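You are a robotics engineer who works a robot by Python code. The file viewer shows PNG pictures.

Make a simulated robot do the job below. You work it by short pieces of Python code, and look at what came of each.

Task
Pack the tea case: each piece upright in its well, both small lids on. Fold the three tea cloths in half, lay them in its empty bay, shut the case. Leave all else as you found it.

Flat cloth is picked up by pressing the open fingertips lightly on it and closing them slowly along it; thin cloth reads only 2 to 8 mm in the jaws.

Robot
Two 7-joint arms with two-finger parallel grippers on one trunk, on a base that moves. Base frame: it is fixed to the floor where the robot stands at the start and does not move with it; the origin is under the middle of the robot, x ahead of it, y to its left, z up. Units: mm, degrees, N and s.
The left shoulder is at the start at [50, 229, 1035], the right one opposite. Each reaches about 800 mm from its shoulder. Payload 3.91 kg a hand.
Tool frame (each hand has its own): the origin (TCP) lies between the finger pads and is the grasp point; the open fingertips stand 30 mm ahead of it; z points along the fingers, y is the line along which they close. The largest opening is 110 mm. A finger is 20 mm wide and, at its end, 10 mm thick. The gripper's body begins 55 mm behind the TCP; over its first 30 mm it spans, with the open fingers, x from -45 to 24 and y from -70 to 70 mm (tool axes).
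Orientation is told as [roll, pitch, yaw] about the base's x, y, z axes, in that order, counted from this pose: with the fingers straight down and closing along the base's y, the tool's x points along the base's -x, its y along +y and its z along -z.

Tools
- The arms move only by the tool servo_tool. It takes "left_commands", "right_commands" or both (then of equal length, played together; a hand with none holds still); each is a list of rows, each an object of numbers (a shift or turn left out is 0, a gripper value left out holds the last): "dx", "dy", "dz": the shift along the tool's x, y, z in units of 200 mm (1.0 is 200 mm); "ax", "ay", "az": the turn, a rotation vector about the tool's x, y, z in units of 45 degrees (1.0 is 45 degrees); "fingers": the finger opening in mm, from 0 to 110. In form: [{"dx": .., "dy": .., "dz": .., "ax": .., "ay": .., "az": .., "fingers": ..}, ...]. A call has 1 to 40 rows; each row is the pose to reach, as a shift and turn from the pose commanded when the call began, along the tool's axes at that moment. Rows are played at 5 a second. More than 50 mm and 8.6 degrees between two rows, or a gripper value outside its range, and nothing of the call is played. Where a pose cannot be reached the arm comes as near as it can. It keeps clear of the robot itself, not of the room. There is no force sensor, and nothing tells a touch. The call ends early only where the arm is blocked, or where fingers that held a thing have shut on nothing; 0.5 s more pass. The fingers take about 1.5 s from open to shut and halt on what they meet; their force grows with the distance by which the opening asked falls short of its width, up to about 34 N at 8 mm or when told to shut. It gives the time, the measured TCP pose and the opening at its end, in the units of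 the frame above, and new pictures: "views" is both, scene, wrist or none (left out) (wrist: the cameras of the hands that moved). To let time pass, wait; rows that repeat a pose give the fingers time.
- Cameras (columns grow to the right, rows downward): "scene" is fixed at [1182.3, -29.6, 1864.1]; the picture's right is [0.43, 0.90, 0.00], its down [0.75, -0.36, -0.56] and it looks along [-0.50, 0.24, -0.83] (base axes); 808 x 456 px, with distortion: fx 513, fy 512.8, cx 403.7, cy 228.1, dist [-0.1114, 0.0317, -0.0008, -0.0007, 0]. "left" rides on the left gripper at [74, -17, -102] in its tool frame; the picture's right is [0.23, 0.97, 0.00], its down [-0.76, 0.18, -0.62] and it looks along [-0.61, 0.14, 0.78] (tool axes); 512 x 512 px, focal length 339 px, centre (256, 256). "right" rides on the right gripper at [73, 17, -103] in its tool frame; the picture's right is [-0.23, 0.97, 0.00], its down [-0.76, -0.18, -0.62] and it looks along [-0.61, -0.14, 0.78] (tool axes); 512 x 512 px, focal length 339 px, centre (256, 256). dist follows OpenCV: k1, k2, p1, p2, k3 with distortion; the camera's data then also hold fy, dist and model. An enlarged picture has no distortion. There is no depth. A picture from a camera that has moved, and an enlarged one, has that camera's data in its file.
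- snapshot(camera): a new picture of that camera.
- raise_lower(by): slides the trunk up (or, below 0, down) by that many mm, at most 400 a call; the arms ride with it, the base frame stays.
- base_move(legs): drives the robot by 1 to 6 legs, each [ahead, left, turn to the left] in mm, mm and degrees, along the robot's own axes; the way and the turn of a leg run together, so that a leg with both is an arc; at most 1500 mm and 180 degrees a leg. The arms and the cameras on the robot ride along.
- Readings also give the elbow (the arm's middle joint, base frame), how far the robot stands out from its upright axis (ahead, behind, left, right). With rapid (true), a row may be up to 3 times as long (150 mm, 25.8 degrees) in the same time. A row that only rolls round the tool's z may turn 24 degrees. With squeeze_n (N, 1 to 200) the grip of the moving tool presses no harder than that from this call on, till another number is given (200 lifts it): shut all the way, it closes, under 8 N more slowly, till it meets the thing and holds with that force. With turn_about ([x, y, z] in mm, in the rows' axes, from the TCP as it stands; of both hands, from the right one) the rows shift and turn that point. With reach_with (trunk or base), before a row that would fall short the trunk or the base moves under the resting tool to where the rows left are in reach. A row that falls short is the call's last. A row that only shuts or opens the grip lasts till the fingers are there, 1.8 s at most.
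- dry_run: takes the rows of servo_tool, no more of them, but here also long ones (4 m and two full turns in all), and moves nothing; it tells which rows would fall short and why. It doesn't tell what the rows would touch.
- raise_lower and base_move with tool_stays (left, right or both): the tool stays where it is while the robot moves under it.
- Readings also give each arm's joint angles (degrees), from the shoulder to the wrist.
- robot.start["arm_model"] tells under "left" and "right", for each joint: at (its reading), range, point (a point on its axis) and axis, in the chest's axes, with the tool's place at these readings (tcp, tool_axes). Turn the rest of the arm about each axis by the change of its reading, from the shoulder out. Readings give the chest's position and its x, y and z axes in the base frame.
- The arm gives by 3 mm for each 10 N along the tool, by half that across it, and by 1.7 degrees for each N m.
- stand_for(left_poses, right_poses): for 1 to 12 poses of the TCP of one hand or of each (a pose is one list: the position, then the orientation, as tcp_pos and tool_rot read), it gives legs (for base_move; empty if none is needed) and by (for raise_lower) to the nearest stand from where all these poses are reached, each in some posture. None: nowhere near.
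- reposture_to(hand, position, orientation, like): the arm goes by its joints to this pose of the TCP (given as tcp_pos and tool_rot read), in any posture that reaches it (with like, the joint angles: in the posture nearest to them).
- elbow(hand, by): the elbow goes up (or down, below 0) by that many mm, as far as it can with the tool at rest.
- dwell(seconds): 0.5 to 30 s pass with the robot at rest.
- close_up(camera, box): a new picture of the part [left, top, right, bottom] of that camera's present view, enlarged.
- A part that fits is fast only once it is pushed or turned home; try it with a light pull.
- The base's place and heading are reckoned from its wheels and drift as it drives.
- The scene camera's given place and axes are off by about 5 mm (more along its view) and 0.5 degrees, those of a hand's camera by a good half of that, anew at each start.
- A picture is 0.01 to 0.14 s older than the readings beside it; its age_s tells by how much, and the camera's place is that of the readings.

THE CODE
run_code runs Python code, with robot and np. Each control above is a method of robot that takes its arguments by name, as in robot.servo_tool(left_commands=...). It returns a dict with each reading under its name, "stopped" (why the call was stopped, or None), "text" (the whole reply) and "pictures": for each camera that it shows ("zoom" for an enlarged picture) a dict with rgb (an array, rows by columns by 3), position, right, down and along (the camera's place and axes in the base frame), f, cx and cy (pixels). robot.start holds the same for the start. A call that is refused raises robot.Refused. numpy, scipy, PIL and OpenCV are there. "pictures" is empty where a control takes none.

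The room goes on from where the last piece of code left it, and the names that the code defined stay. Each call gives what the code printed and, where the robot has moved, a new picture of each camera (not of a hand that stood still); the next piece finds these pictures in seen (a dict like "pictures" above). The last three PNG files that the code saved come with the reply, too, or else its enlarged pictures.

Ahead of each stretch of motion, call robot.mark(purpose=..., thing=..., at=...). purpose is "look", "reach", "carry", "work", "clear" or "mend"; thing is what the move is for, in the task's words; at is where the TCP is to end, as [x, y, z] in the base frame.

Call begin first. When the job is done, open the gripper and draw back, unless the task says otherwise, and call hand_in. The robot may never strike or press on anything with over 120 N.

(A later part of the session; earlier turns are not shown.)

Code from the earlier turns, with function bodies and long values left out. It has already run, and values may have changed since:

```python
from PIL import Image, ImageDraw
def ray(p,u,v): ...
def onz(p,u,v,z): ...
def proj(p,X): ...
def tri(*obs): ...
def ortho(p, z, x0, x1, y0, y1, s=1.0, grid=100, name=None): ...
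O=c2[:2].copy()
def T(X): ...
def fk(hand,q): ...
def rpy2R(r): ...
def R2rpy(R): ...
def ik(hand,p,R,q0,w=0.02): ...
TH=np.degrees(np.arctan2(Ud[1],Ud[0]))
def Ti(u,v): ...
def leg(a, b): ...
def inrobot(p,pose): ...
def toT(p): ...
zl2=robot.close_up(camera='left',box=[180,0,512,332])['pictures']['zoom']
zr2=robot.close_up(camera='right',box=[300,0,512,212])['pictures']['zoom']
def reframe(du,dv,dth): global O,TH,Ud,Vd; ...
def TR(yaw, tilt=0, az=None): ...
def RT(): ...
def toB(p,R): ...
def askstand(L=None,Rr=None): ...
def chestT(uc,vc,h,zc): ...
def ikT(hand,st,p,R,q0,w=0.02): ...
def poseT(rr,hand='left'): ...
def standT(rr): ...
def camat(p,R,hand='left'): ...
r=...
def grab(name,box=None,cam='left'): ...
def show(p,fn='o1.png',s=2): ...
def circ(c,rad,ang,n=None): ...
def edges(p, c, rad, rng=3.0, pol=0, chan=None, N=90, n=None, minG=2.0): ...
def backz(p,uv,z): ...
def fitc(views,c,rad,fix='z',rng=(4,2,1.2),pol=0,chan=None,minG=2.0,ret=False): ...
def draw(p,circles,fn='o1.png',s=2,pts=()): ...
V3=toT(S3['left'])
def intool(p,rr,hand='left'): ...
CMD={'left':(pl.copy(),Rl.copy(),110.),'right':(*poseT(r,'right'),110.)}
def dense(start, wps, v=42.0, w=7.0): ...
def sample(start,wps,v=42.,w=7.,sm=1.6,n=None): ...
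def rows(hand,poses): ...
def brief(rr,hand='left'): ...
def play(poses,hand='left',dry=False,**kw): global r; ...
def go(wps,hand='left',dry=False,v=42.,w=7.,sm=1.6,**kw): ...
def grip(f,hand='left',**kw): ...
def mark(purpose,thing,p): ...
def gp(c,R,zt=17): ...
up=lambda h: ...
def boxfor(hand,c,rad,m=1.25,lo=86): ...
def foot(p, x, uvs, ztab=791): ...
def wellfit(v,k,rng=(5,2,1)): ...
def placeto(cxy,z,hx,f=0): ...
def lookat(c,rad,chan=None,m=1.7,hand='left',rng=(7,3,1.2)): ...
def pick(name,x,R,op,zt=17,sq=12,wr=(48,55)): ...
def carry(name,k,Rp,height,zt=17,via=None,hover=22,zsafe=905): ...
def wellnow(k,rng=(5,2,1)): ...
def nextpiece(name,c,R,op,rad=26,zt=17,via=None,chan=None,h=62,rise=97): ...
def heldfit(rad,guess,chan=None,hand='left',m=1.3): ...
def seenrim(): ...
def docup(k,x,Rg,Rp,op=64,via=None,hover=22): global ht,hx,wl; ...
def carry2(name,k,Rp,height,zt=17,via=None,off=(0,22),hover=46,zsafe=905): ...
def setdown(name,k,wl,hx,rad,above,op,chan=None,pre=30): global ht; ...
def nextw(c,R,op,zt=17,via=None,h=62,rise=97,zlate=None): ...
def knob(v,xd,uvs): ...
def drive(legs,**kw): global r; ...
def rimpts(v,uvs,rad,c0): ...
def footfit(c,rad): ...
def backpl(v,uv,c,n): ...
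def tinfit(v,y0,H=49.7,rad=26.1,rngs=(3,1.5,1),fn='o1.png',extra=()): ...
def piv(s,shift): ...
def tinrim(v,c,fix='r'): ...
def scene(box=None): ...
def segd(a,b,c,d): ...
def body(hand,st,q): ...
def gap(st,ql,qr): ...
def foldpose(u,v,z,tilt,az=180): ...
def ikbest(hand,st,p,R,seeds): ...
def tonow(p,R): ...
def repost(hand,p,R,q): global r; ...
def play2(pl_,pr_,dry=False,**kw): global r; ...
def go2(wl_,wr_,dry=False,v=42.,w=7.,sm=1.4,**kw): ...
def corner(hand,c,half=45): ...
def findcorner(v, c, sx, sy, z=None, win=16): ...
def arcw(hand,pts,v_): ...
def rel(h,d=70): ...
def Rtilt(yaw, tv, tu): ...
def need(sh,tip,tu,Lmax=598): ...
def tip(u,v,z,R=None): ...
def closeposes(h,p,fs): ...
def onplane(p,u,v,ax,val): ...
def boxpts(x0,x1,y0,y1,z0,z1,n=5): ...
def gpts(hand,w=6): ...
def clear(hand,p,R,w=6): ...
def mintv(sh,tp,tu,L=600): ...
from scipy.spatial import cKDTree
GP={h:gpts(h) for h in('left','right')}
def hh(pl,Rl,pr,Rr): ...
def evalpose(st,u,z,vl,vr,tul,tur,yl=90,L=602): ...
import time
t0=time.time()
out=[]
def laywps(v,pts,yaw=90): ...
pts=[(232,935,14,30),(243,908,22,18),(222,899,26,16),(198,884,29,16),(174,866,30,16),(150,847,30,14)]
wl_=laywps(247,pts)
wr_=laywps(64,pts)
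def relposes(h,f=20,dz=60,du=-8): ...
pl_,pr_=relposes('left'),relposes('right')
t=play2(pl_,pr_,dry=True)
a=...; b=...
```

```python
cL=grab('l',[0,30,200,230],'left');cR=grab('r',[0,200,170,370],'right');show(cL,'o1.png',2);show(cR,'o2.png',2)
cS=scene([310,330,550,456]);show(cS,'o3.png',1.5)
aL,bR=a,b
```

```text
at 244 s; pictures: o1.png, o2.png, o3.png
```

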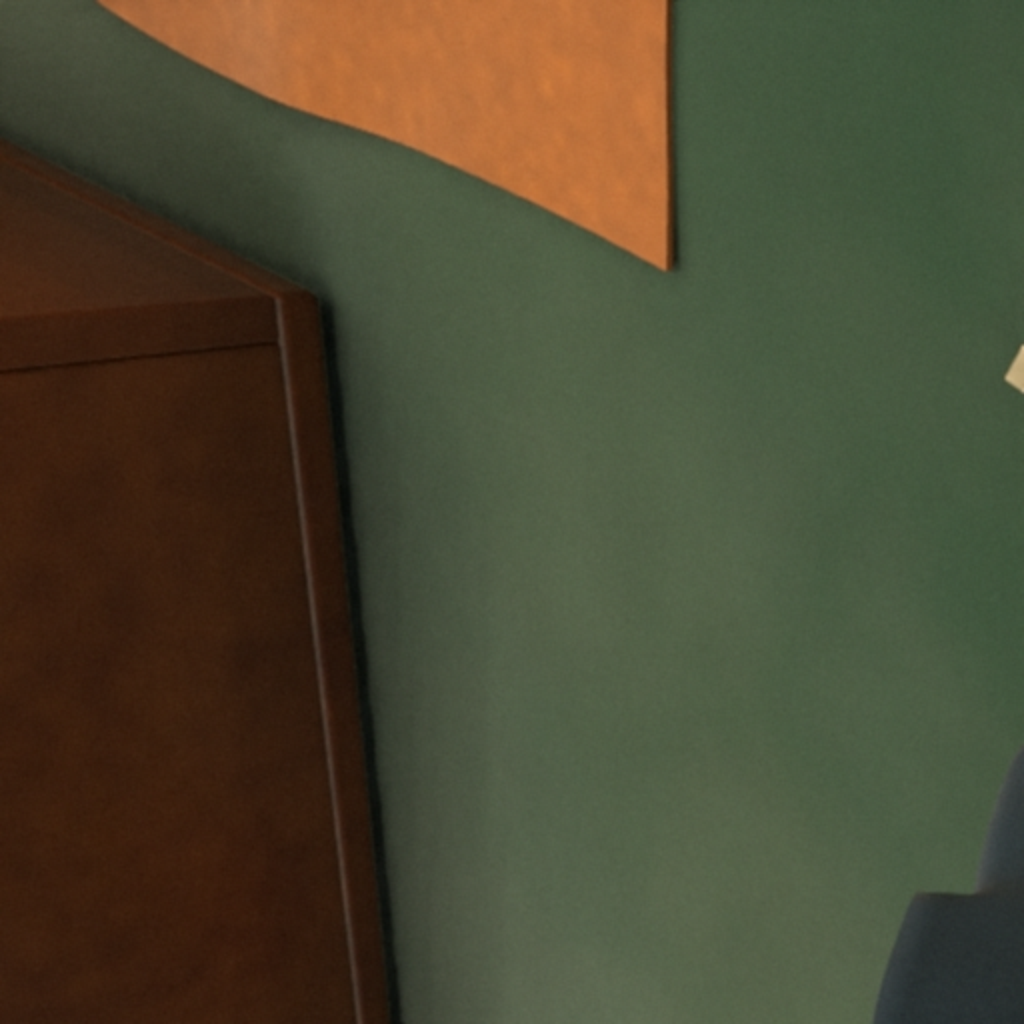

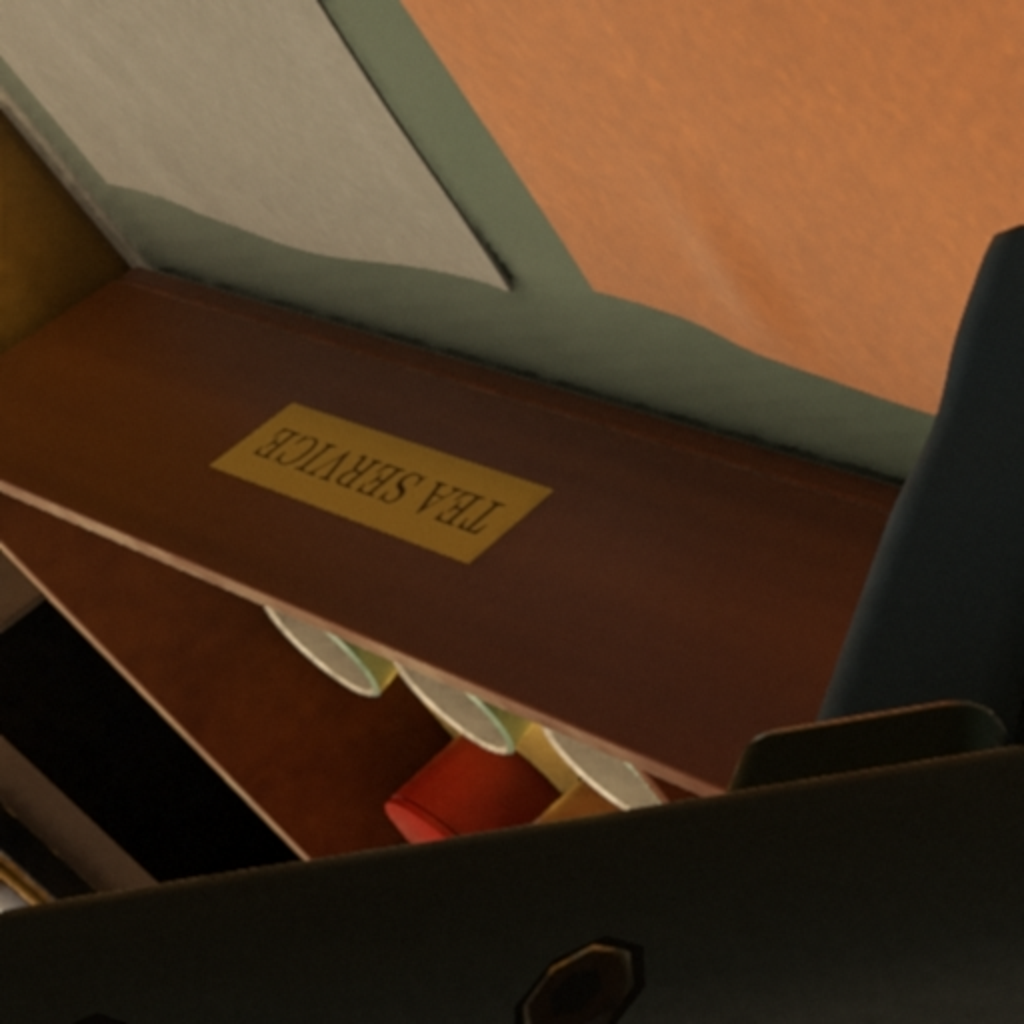

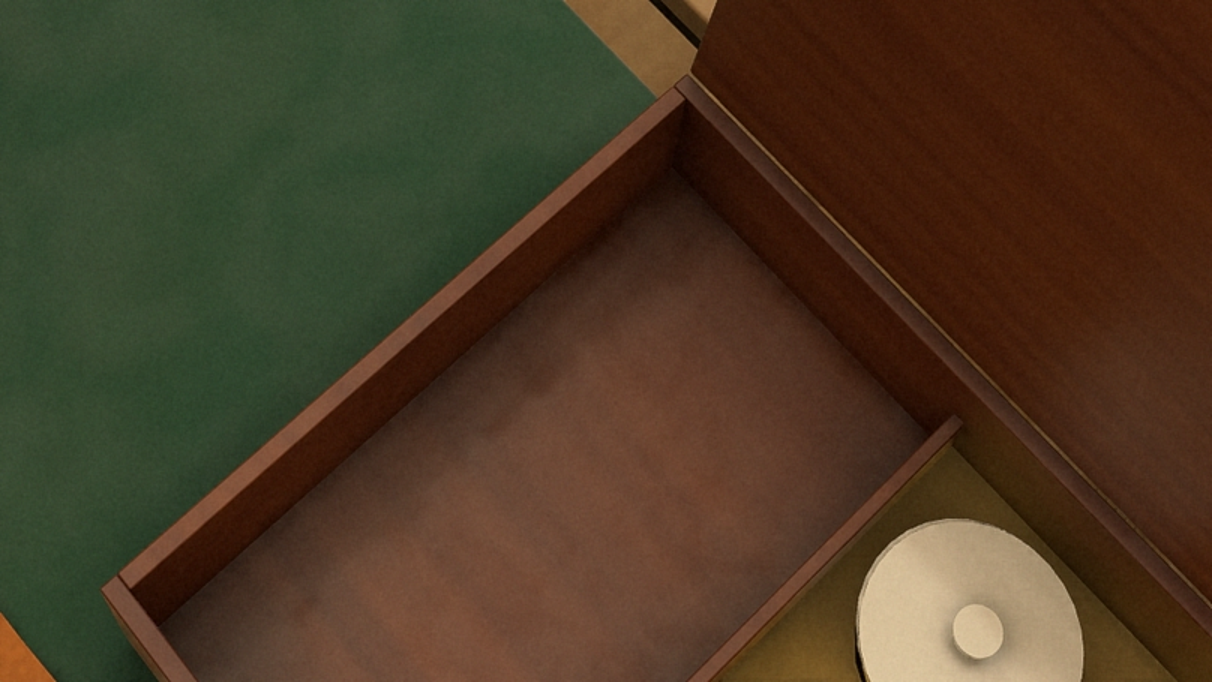

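```python
for z in(795,802):
    print(z,'L base corner',onz(cL,318/2,297/2,z),onz(cL,392/2,1020/2,z),'R base',onz(cR,145/2,268/2,z),onz(cR,600/2,402/2,z),onz(cR,900/2,486/2,z))
    vw=onz(cR,600/2,402/2,z)[1]
    print('   top',onplane(cR,2/2,482/2,1,vw),onplane(cR,720/2,783/2,1,vw))
    print('   orange',onz(aL,130.5,82.5,z),onz(bR,145,85,z),onz(bR,4.5,93,z),onz(cR,592/2,292/2,z),'grey',onz(cR,510/2,290/2,z),onz(cR,105/2,184/2,z))
    print('   beige R',onz(bR,223,66.5,z),onz(bR,374.5,88,z+8),onz(bR,259,299,z),' L',onz(aL,196,104,z),onz(aL,318,192,z+8))
print(tri((bR,259,299),(aL,197,106)))
print('scene corners',[onz(cS,x/1.5,y/1.5,883) for x,y in((103,591),(688,74),(128,590),(686,100))],[onz(cS,x/1.5,y/1.5,806) for x,y in((158,626),(675,165))])
```

```text
795 L base corner [419.3 293.2 795. ] [422.9 467.6 795. ] R base [860.8 297.9 795. ] [596.3 302.2 795. ] [468.  302.3 795. ]
   top [792.3 302.2 885.2] [437.1 302.2 885.8]
   orange [329.1 260.7 795. ] [307.4  32.  795. ] [541.   17.4 795. ] [559.7 254.2 795. ] grey [604.1 261.6 795. ] [835.2 257.2 795. ]
   beige R [223.6  28.2 795. ] [117.7  50.2 803. ] [259.6 277.9 795. ]  L [259.5 255.5 795. ] [140.  276.6 803. ]
802 L base corner [409.5 289.6 802. ] [413.  458.8 802. ] R base [835.1 288.1 802. ] [579.1 292.2 802. ] [454.9 292.3 802. ]
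   top [768.8 292.2 889.3] [425.  292.2 889.9]
   orange [322.  258.1 802. ] [299.5  30.7 802. ] [525.6  16.6 802. ] [543.7 245.8 802. ] grey [586.7 252.9 802. ] [810.3 248.7 802. ]
   beige R [218.4  27.1 802. ] [115.8  48.3 810. ] [253.2 268.7 802. ]  L [254.5 253.1 802. ] [138.5 273.4 810. ]
(array([240.4, 248.5, 817.9]), [1.3, 1.3])
scene corners [array([396.1, 296.9, 883. ]), array([393.9, 595.1, 883. ]), array([401.8, 304. , 883. ]), array([401.4, 586.8, 883. ])] [array([402.6, 307.2, 806. ]), array([401.8, 587.4, 806. ])]
at 244 s; pictures: none, as the robot has not moved
```

```python
ENV={'left':((394,402),(292,594),(790,892)),'front':((394,840),(292,302),(790,892)),'back':((394,840),(584,594),(790,892)),'div':((549,558),(302,584),(790,862)),'wells':((558,840),(302,584),(790,878)),'floor':((402,549),(302,584),(790,815))}
out=[];t0=time.time()
for h in(66,72,78,84):
    for uc in(460,500,540,580,620):
        st=chestT(uc,-290,h,1155);tot=[]
        for k,(u,z) in enumerate([(416,918),(508,862)]):
            c=[evalpose(st,u,z,514,332,tul,tur,270) for tul in((10,20,30) if k==0 else (0,6,12,18)) for tur in(-15,-24,-32)];c=[x for x in c if x]
            f=lambda x:min(x['g']-5,x['hh']-15,x['cl'][0]*1.5,x['cr'][0]*1.5,25)-0.2*(x['a1']+x['a2'])-0.3*k*x['tul']
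            if c: x=max(c,key=f);tot.append((round(f(x)),x))
        if len(tot)==2: out.append((min(x[0] for x in tot),h,uc,tot))
out.sort(key=lambda x:-x[0])
for x in out[:7]:
    print(x[:3])
    for y in x[3]: print('    ',y)
print(time.time()-t0)
```

```text
(-9, 72, 500)
     (16, {'a1': 24, 'tul': 20, 'a2': 23, 'tur': -32, 'g': 70, 'hh': 68, 'cl': (18, 'left'), 'cr': (26, 'left')})
     (-9, {'a1': 34, 'tul': 12, 'a2': 21, 'tur': -15, 'g': 14, 'hh': 26, 'cl': (27, 'div'), 'cr': (4, 'front')})
(-11, 66, 500)
     (15, {'a1': 18, 'tul': 10, 'a2': 31, 'tur': -32, 'g': 60, 'hh': 97, 'cl': (21, 'left'), 'cr': (24, 'left')})
     (-11, {'a1': 29, 'tul': 0, 'a2': 28, 'tur': -15, 'g': 6, 'hh': 61, 'cl': (24, 'div'), 'cr': (0, 'front')})
(-11, 72, 540)
     (15, {'a1': 23, 'tul': 20, 'a2': 29, 'tur': -32, 'g': 65, 'hh': 80, 'cl': (18, 'left'), 'cr': (25, 'left')})
     (-11, {'a1': 33, 'tul': 0, 'a2': 21, 'tur': -32, 'g': 28, 'hh': 30, 'cl': (23, 'div'), 'cr': (0, 'front')})
(-11, 78, 580)
     (13, {'a1': 30, 'tul': 10, 'a2': 28, 'tur': -32, 'g': 34, 'hh': 54, 'cl': (19, 'left'), 'cr': (25, 'left')})
     (-11, {'a1': 35, 'tul': 12, 'a2': 19, 'tur': -24, 'g': 25, 'hh': 19, 'cl': (27, 'div'), 'cr': (2, 'front')})
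(-11, 78, 620)
     (11, {'a1': 31, 'tul': 20, 'a2': 39, 'tur': -32, 'g': 40, 'hh': 69, 'cl': (17, 'left'), 'cr': (23, 'left')})
     (-11, {'a1': 35, 'tul': 0, 'a2': 22, 'tur': -32, 'g': 17, 'hh': 24, 'cl': (23, 'div'), 'cr': (0, 'front')})
(-12, 66, 460)
     (16, {'a1': 18, 'tul': 30, 'a2': 26, 'tur': -32, 'g': 97, 'hh': 93, 'cl': (17, 'left'), 'cr': (25, 'left')})
     (-12, {'a1': 32, 'tul': 6, 'a2': 25, 'tur': -15, 'g': 15, 'hh': 42, 'cl': (25, 'div'), 'cr': (1, 'front')})
(-14, 72, 580)
     (13, {'a1': 23, 'tul': 10, 'a2': 38, 'tur': -32, 'g': 40, 'hh': 93, 'cl': (20, 'left'), 'cr': (23, 'left')})
     (-14, {'a1': 29, 'tul': 0, 'a2': 25, 'tur': -32, 'g': 35, 'hh': 52, 'cl': (24, 'div'), 'cr': (-2, 'front')})
2.3654322624206543
at 244 s; pictures: none, as the robot has not moved
```

```python
print(robot.start['text'][:1500] if 'text' in robot.start else robot.start.keys())
p0=robot.start['pictures']['scene'];show(p0,'o1.png',1.8)
z=scene([0,330,200,456]);show(z,'o2.png',1.4)
print(O,TH,T([0,0]))
```

```text
clock: 0.0
left_tcp_pos: [379.0, 253.2, 1201.4]
left_tool_rot: [0.2, -0.4, 0.4]
left_gripper_width: 110.0
left_joint angles: [-19.4, 142.7, 52.8, 82.7, 138.9, -110.1, 36.2]
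left_elbow: [147.0, 404.0, 1273.0]
right_tcp_pos: [405.8, -82.9, 1234.6]
right_tool_rot: [0.1, -0.1, 0.5]
right_gripper_width: 110.0
right_joint angles: [157.9, 6.4, -132.5, 60.5, -21.3, 107.2, -142.8]
right_elbow: [179.1, -249.0, 1317.0]
trunk travel left (down, up): [-255.0, 248.0]
robot x, y, heading: [2.2, -1.5, -0.0]
stands out: [460.0, 300.0, 480.0, 320.0]
chest position: [0.1, 0.3, 1035.3]
chest axes: [[1.0, 0.0, 0.0], [0.0, 1.0, 0.0], [0.0, 0.0, 1.0]]
[ 657.1 -446.9] 17.174015313885157 [-495.8  621. ]
at 244 s; pictures: o1.png, o2.png
```

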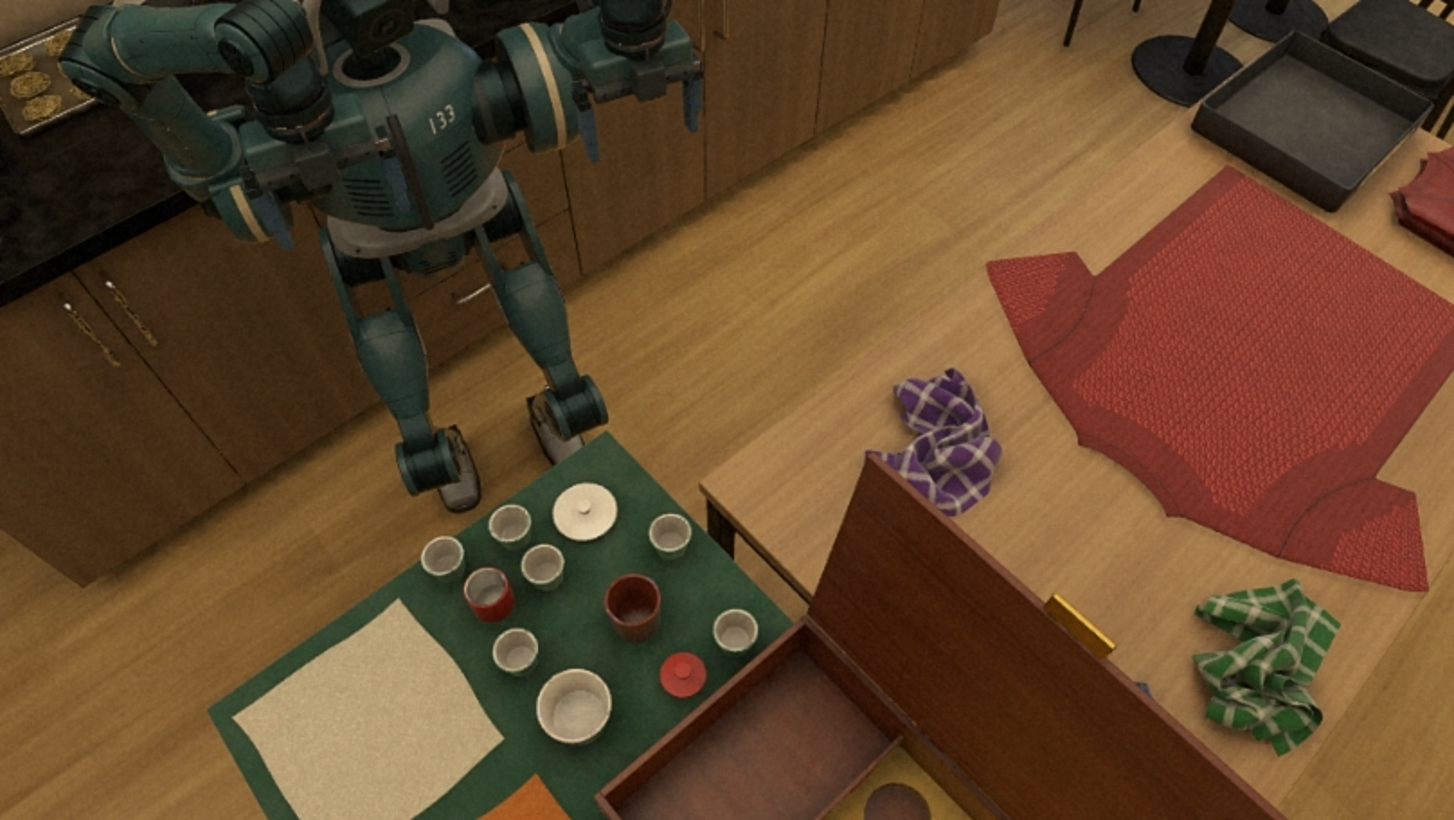

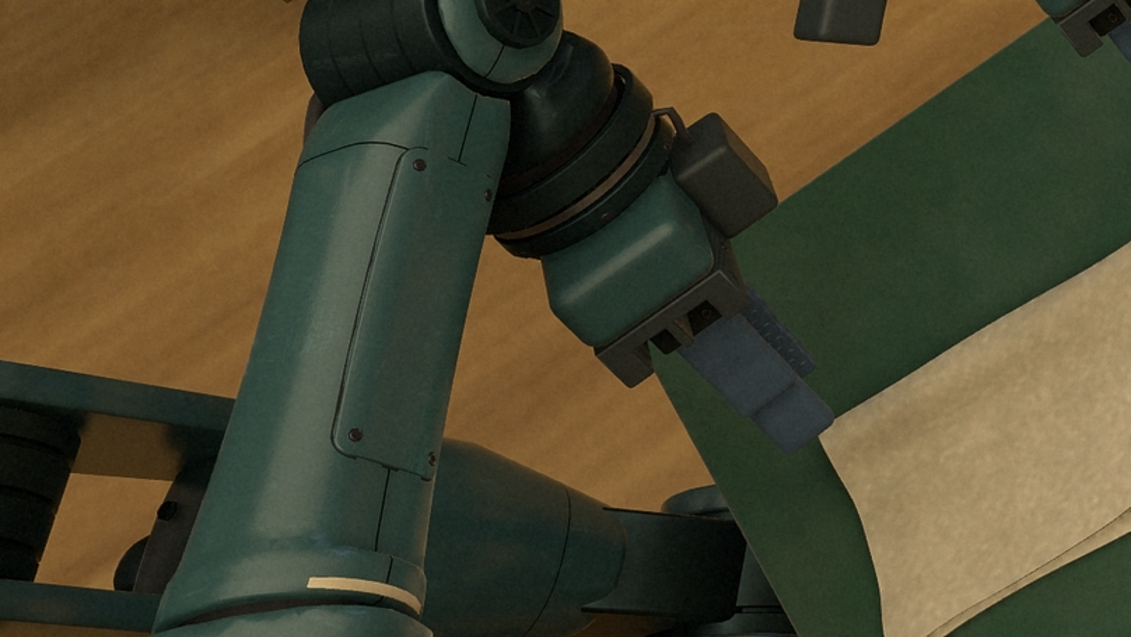

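```python
stF=chestT(696,-330,90,1157);stL=chestT(-292,432,0,1157)
RP=TR(180)
for h,u,q0 in(('left',604,[60,35,-65,80,70,-85,125.]),('right',788,[60,35,-65,80,70,-85,-55.])):
    for z in(930,803,1025):
        q,e1,e2,el=ikT(h,stF,tip(u,138,z,RP),RP,q0);print(h,z,q.round(),e1,e2,el.round());
        if z==930: globals()['qh_'+h]=q
print(gap(stF,qh_left,qh_right))
for u,z,t in[(330,1025,15),(440,1020,42),(530,1010,66),(533,920,65),(505,905,52),(445,860,31)]:
    for h,v,q0 in(('left',524,qh_left),('right',340,qh_right)):
        R=TR(90,t,0);p=tip(u,v,z,R);q,e1,e2,el=ikT(h,stL,p,R,q0);print(u,z,t,h,q.round(),e1,e2,clear(h,p,R),el.round())
st0=standT(r)
def rel2now(st,p,R,stn=None):
    stn=standT(r) if stn is None else stn
    A=stn[1]@st[1].T
    return stn[0]+A@(np.array(p)-st[0]),A@R
print(rel2now(stF,tip(604,138,930,RP),RP)[0],rel2now(stF,tip(788,138,930,RP),RP)[0],st0[0])
```

```text
left 930 [  71.   25.  -66.   95.   74. -106.  154.] 0.0 0.0 [ 352.   -5. 1071.]
left 803 [ 59.  25. -71.  90.  62. -94. 150.] 0.0 0.0 [ 354.  -29. 1012.]
left 1025 [  82.   23.  -63.   93.   83. -114.  156.] 0.0 0.0 [ 360.   10. 1124.]
right 930 [  71.   25.  -66.   95.   74. -106.  -26.] 0.0 0.0 [1040.   -5. 1071.]
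right 803 [ 59.  25. -71.  90.  62. -94. -31.] 0.0 0.0 [1037.  -29. 1012.]
right 1025 [  82.   23.  -63.   93.   83. -114.  -24.] 0.0 0.0 [1032.   10. 1124.]
(31, 263)
330 1025 15 left [ 87.  14. -67.  64.  66. -98. 134.] 0.0 0.0 (69, 'lid') [  63.  720. 1148.]
330 1025 15 right [ 87.  14. -67.  64.  66. -98. -46.] 0.0 0.0 (146, 'left') [  63.  145. 1148.]
440 1020 42 left [ 85.  13. -73.  58.  48. -70. 136.] 0.0 0.0 (59, 'lid') [  64.  712. 1135.]
440 1020 42 right [ 85.  13. -73.  58.  48. -70. -44.] 0.0 0.0 (123, 'front') [  64.  152. 1135.]
530 1010 66 left [ 82.   5. -82.  38.  27. -38. 150.] 0.0 0.0 (39, 'lid') [  66.  668. 1115.]
530 1010 66 right [ 82.   5. -82.  38.  27. -38. -30.] 0.0 0.0 (90, 'front') [  66.  196. 1115.]
533 920 65 left [ 76.  -4. -91.  18.  28. -24. 155.] 0.1 0.0 (11, 'left') [  57.  618. 1083.]
533 920 65 right [ 76.  -4. -91.  18.  28. -24. -25.] 0.1 0.0 (11, 'left') [  57.  247. 1083.]
505 905 52 left [ 77.   1. -83.  28.  42. -39. 138.] 0.0 0.0 (10, 'left') [  61.  645. 1089.]
505 905 52 right [ 77.   1. -83.  28.  42. -39. -43.] 0.0 0.0 (10, 'left') [  61.  219. 1089.]
445 860 31 left [ 76.   1. -77.  30.  55. -57. 124.] 0.0 0.0 (0, 'left') [  60.  648. 1086.]
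445 860 31 right [ 76.   1. -77.  30.  55. -57. -56.] 0.0 0.0 (0, 'left') [  60.  217. 1086.]
[235.4 122.  960. ] [376.3   3.6 960. ] [   4.8 -295.6 1157. ]
at 244 s; pictures: none, as the robot has not moved
```

```python
pR,RR=rel2now(stF,tip(788,138,930,RP),RP);pL,RL=rel2now(stF,tip(604,138,930,RP),RP)
mark('reach','grey tea cloth',pR)
try:
    repost('right',pR,RR,qh_right)
    t=go([(pL,RL,54)],'left',dry=True)
except robot.Refused as e: print(e)
```

```text
t=250.0 right tcp [376.4   3.7 960.3] err [0.2 0.1 0.3] 0.2 w 30.2 q [  70.   25.  -65.   95.   73. -107.  -26.] elb [ 476. -268. 1067.] chest z 1156.9 
10 every row is in reach
at 250 s; pictures: scene, right
```

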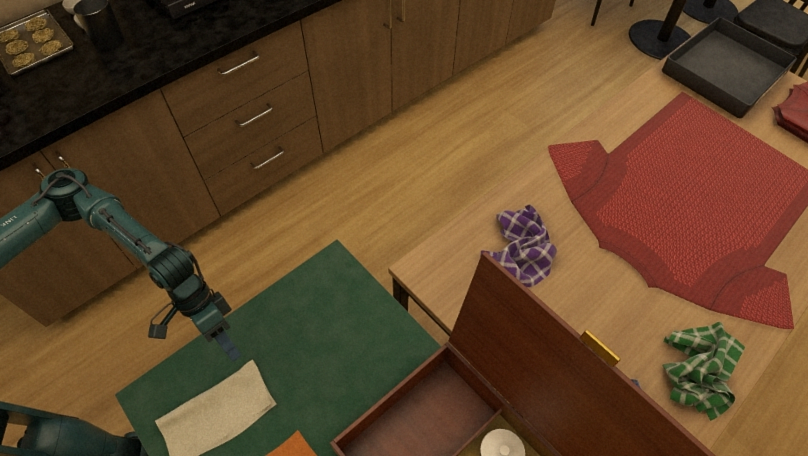

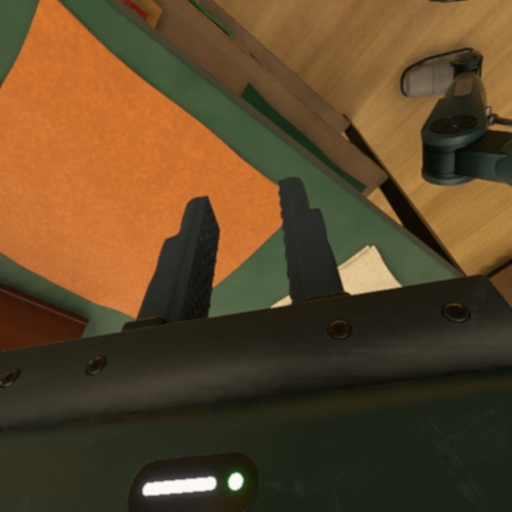

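```python
mark('reach','grey tea cloth',pL)
go2([(pL,RL,54)],[(pR,RR,54)])
show(zr2,'o1.png',1.6);show(V3,'o2.png',1.6);show(zl2,'o3.png',1.6)
```

```text
t=252.3 left tcp [236.9 121.5 959. ] err [ 1.5 -0.5 -1. ] 0.7 w 53.9 q [  77.   26.  -74.   95.   79. -102.  156.] elb [ -51.  182. 1096.] chest z 1156.9 
t=252.3 right tcp [376.4   3.8 960.3] err [0.2 0.2 0.3] 0.2 w 54.3 q [  70.   25.  -65.   95.   73. -107.  -26.] elb [ 476. -268. 1067.] chest z 1156.9
at 252 s; pictures: scene, right, left, o1.png, o2.png, o3.png
```

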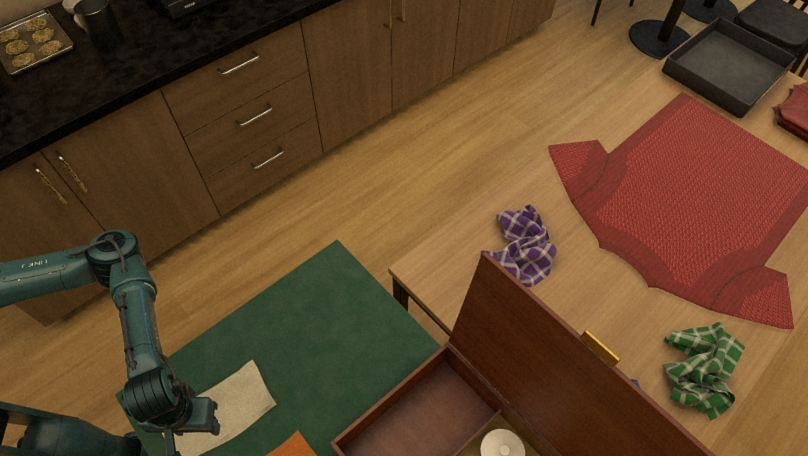

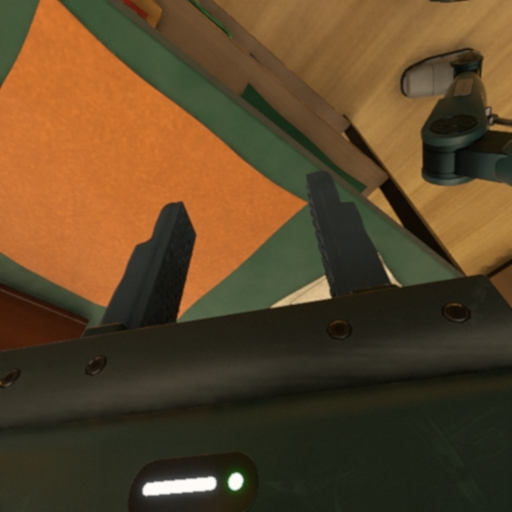

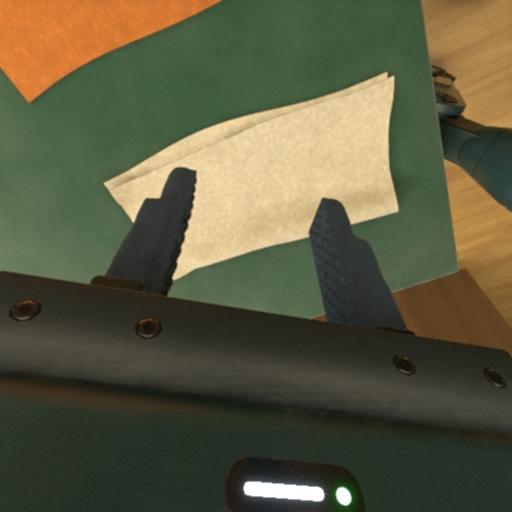

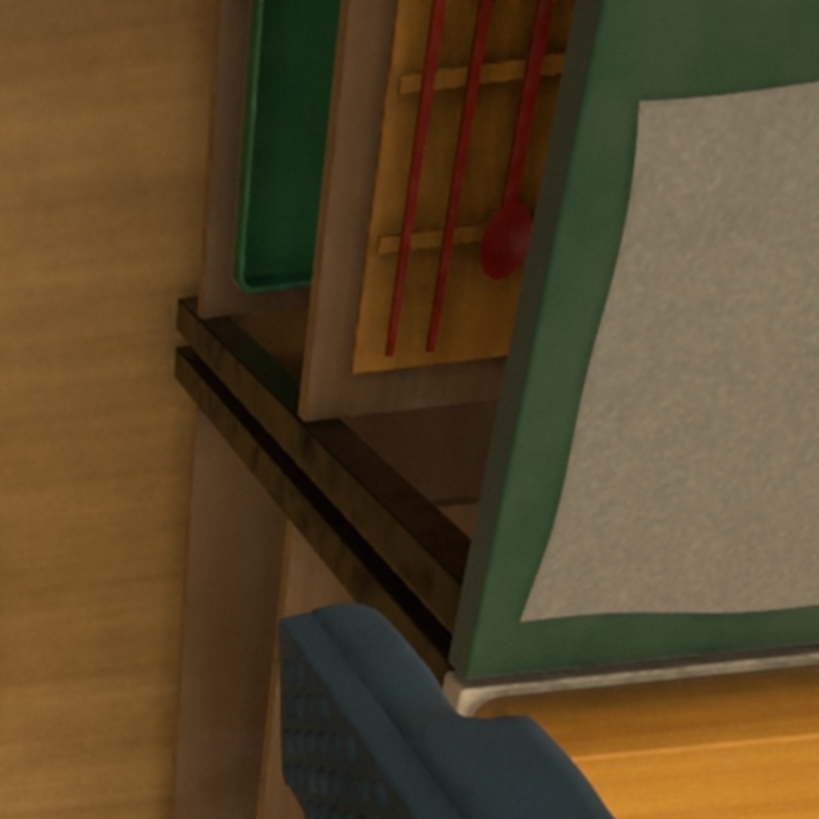

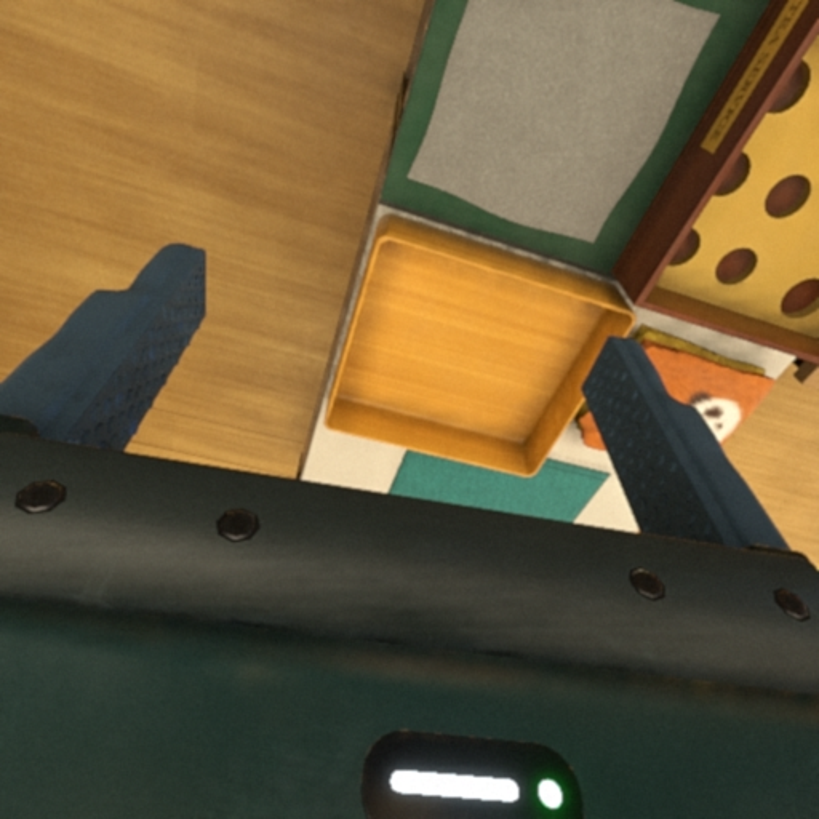

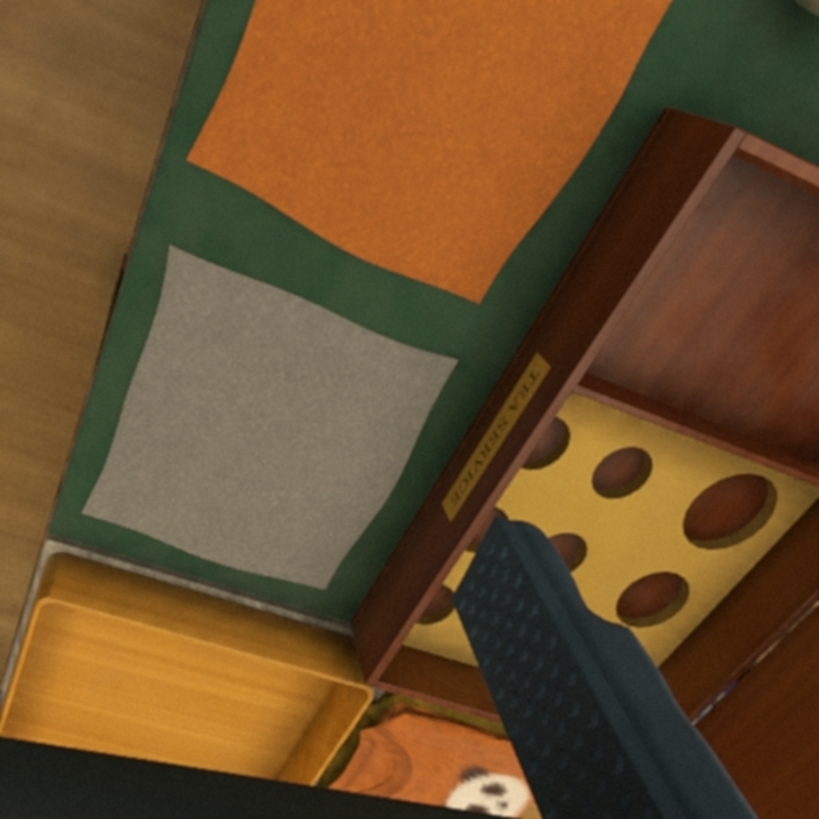

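```python
BE=grab('l',cam='left');OR1=grab('r',cam='right')
ortho(BE,805,60,320,0,300,2.5,20,'o3.png')
mark('reach','grey tea cloth',tip(604,138,930,RP))
lg=leg(r['robot x, y, heading'],[*Ti(696,-330),TH+90]);print(lg)
drive([lg]);brief(r,'right')
gl=grab('l',cam='left');gr=grab('r',cam='right')
A=ortho(gl,803,540,860,-20,310,2.4,20);B=ortho(gr,803,540,860,-20,310,2.4,20)
I=Image.new('RGB',(A.width*2,A.height));I.paste(A,(0,0));I.paste(B,(A.width,0));I.save('o1.png')
```

```text
[215.17820232800005, -675.2057715620136, 40.37401531388515]
base [ 697.  -323.6] 90.3 None
t=258.7 left tcp [602.9 144.5 958.7] err [ 1.4  0.6 -1. ] 0.7 w 53.9 q [  76.   26.  -74.   95.   79. -101.  156.] elb [ 345.    3. 1096.] chest z 1157.0 
t=258.7 right tcp [785.6 145.2 960.3] err [-0.   0.3  0.3] 0.2 w 54.3 q [  70.   25.  -65.   95.   73. -107.  -26.] elb [1037.    4. 1067.] chest z 1157.0
at 259 s; pictures: scene, right, left, o3.png, o1.png
```

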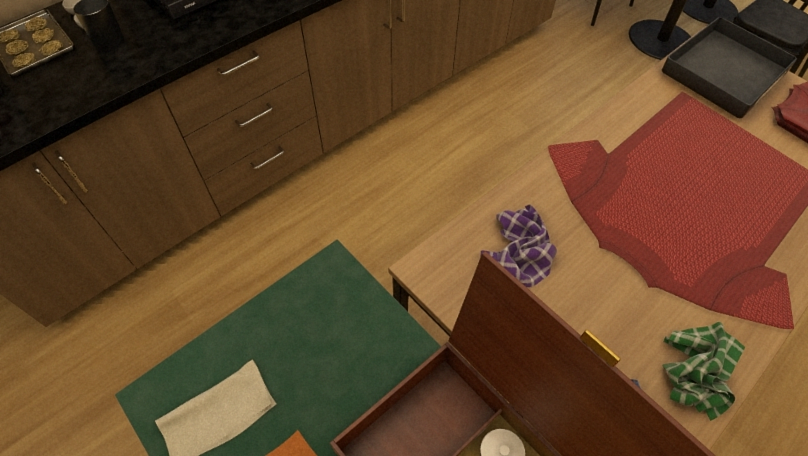

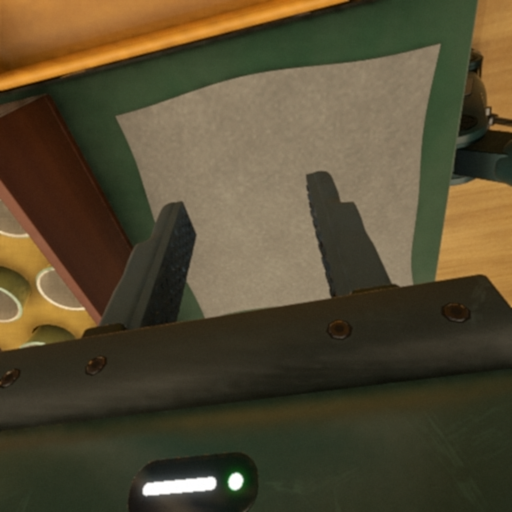

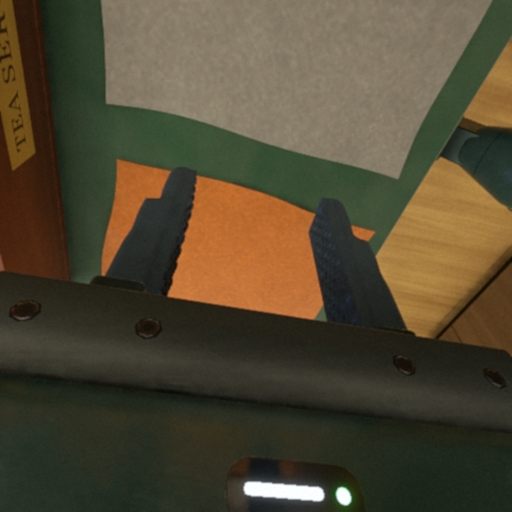

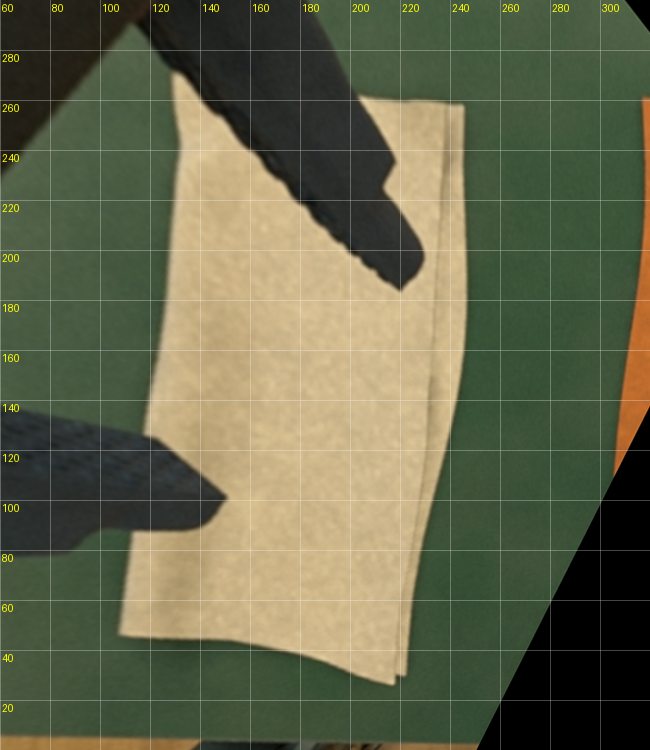

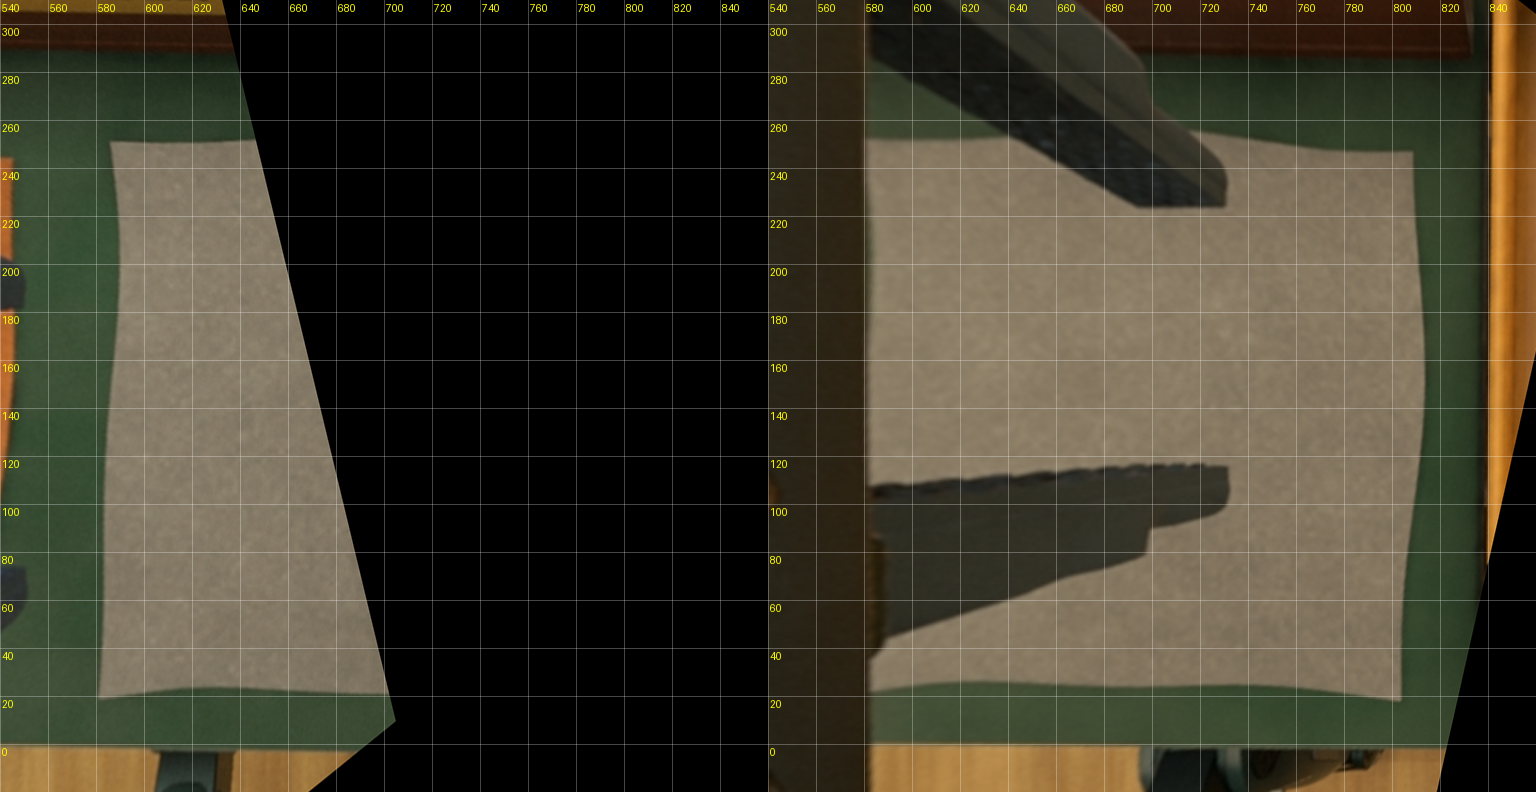

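```python
GL,GR=(603,136.5),(793,133.5)
wl_=[(tip(*GL,822,RP),RP,54,36),(tip(*GL,803.5,RP),RP,54,10)]
wr_=[(tip(*GR,822,RP),RP,54,36),(tip(*GR,802,RP),RP,54,10)]
t=go2(wl_,wr_,dry=True)
if 'every row' in t:
    mark('reach','grey tea cloth',wl_[-1][0])
    go2(wl_,wr_)
    a=grab('l',[130,80,390,340],'left');b=grab('r',[130,80,390,340],'right');show(a,'o1.png',1.5);show(b,'o2.png',1.5)
```

```text
7 every row is in reach
t=260.4 left tcp [603.8 135.6 837.4] err [ 0.8 -0.9  3.9] 0.6 w 53.5 q [ 65.  26. -80.  92.  67. -89. 154.] elb [ 346.  -16. 1038.] chest z 1157.6 
t=260.4 right tcp [793.2 133.1 834.3] err [ 0.2 -0.4  2.3] 0.4 w 54.3 q [ 61.  28. -75.  94.  64. -92. -28.] elb [1051.  -22. 1023.] chest z 1157.6
at 260 s; pictures: scene, right, left, o1.png, o2.png
```

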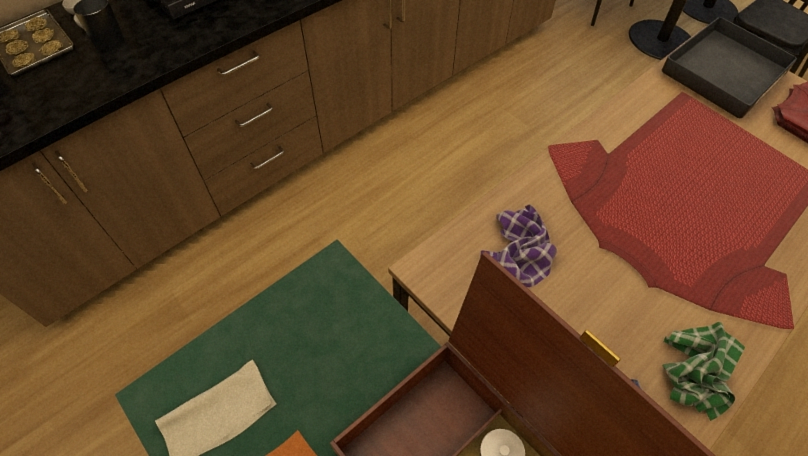

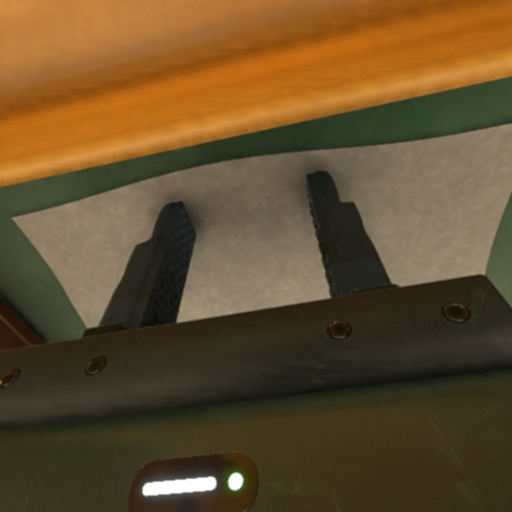

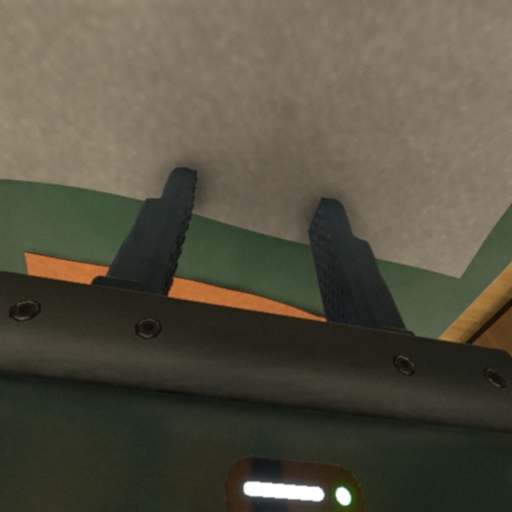

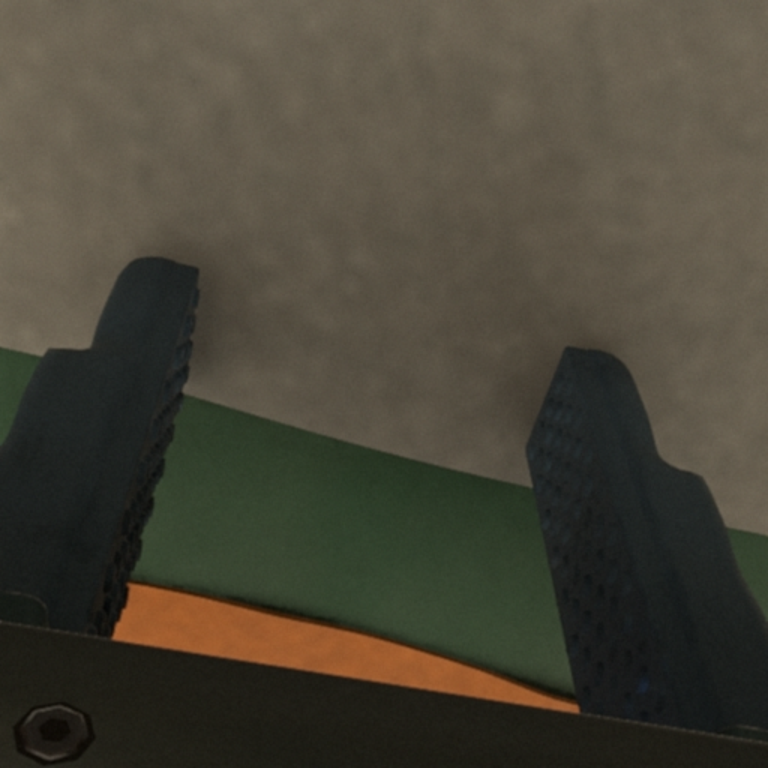

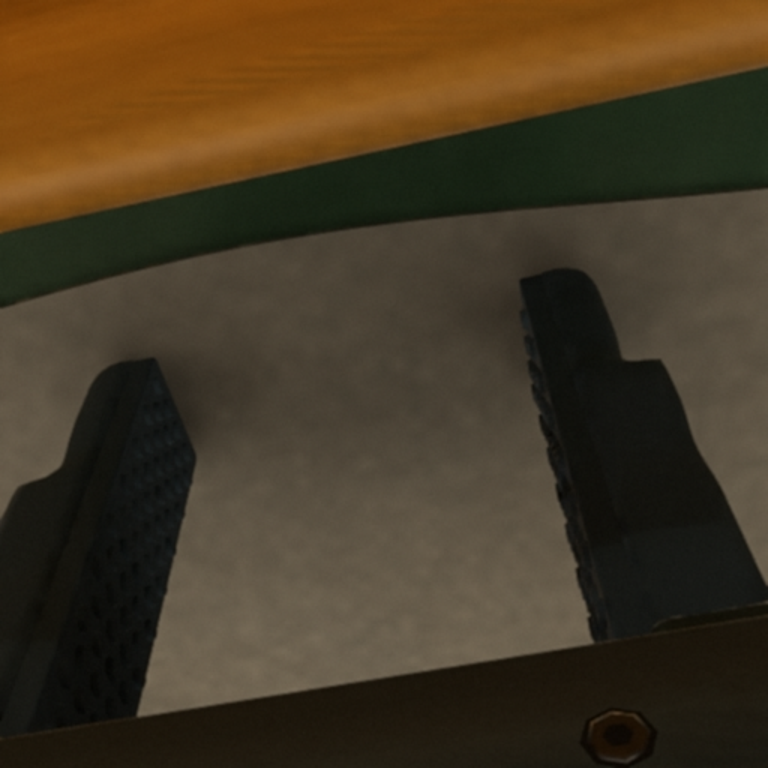

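```python
def closing(c,z,R,f0,du,step=6):
    fs=list(np.arange(f0-step,5,-step))+[0,0]
    return [(tip(c[0]+du[0]*(i+1),c[1]+du[1]*(i+1),z+0.08*i,R),R,float(f)) for i,f in enumerate(fs)]
pl_=closing(GL,805.8,RP,54,(-0.2,0));pr_=closing(GR,802,RP,54,(0.2,0))
mark('work','grey tea cloth',pl_[-1][0])
play2(pl_,pr_)
a=grab('l',[130,80,390,340],'left');b=grab('r',[130,80,390,340],'right');show(a,'o1.png',1.5);show(b,'o2.png',1.5)
```

```text
t=264.2 left tcp [603.4 135.8 837.4] err [ 2.4 -0.7  0.9] 0.3 w 2.2 q [ 65.  26. -80.  92.  68. -90. 153.] elb [ 346.  -16. 1038.] chest z 1157.2 
t=264.2 right tcp [794.1 132.7 834.4] err [-0.9 -0.8  1.7] 0.2 w 2.4 q [ 60.  28. -75.  94.  64. -92. -28.] elb [1053.  -22. 1023.] chest z 1157.2
at 264 s; pictures: scene, right, left, o1.png, o2.png
```

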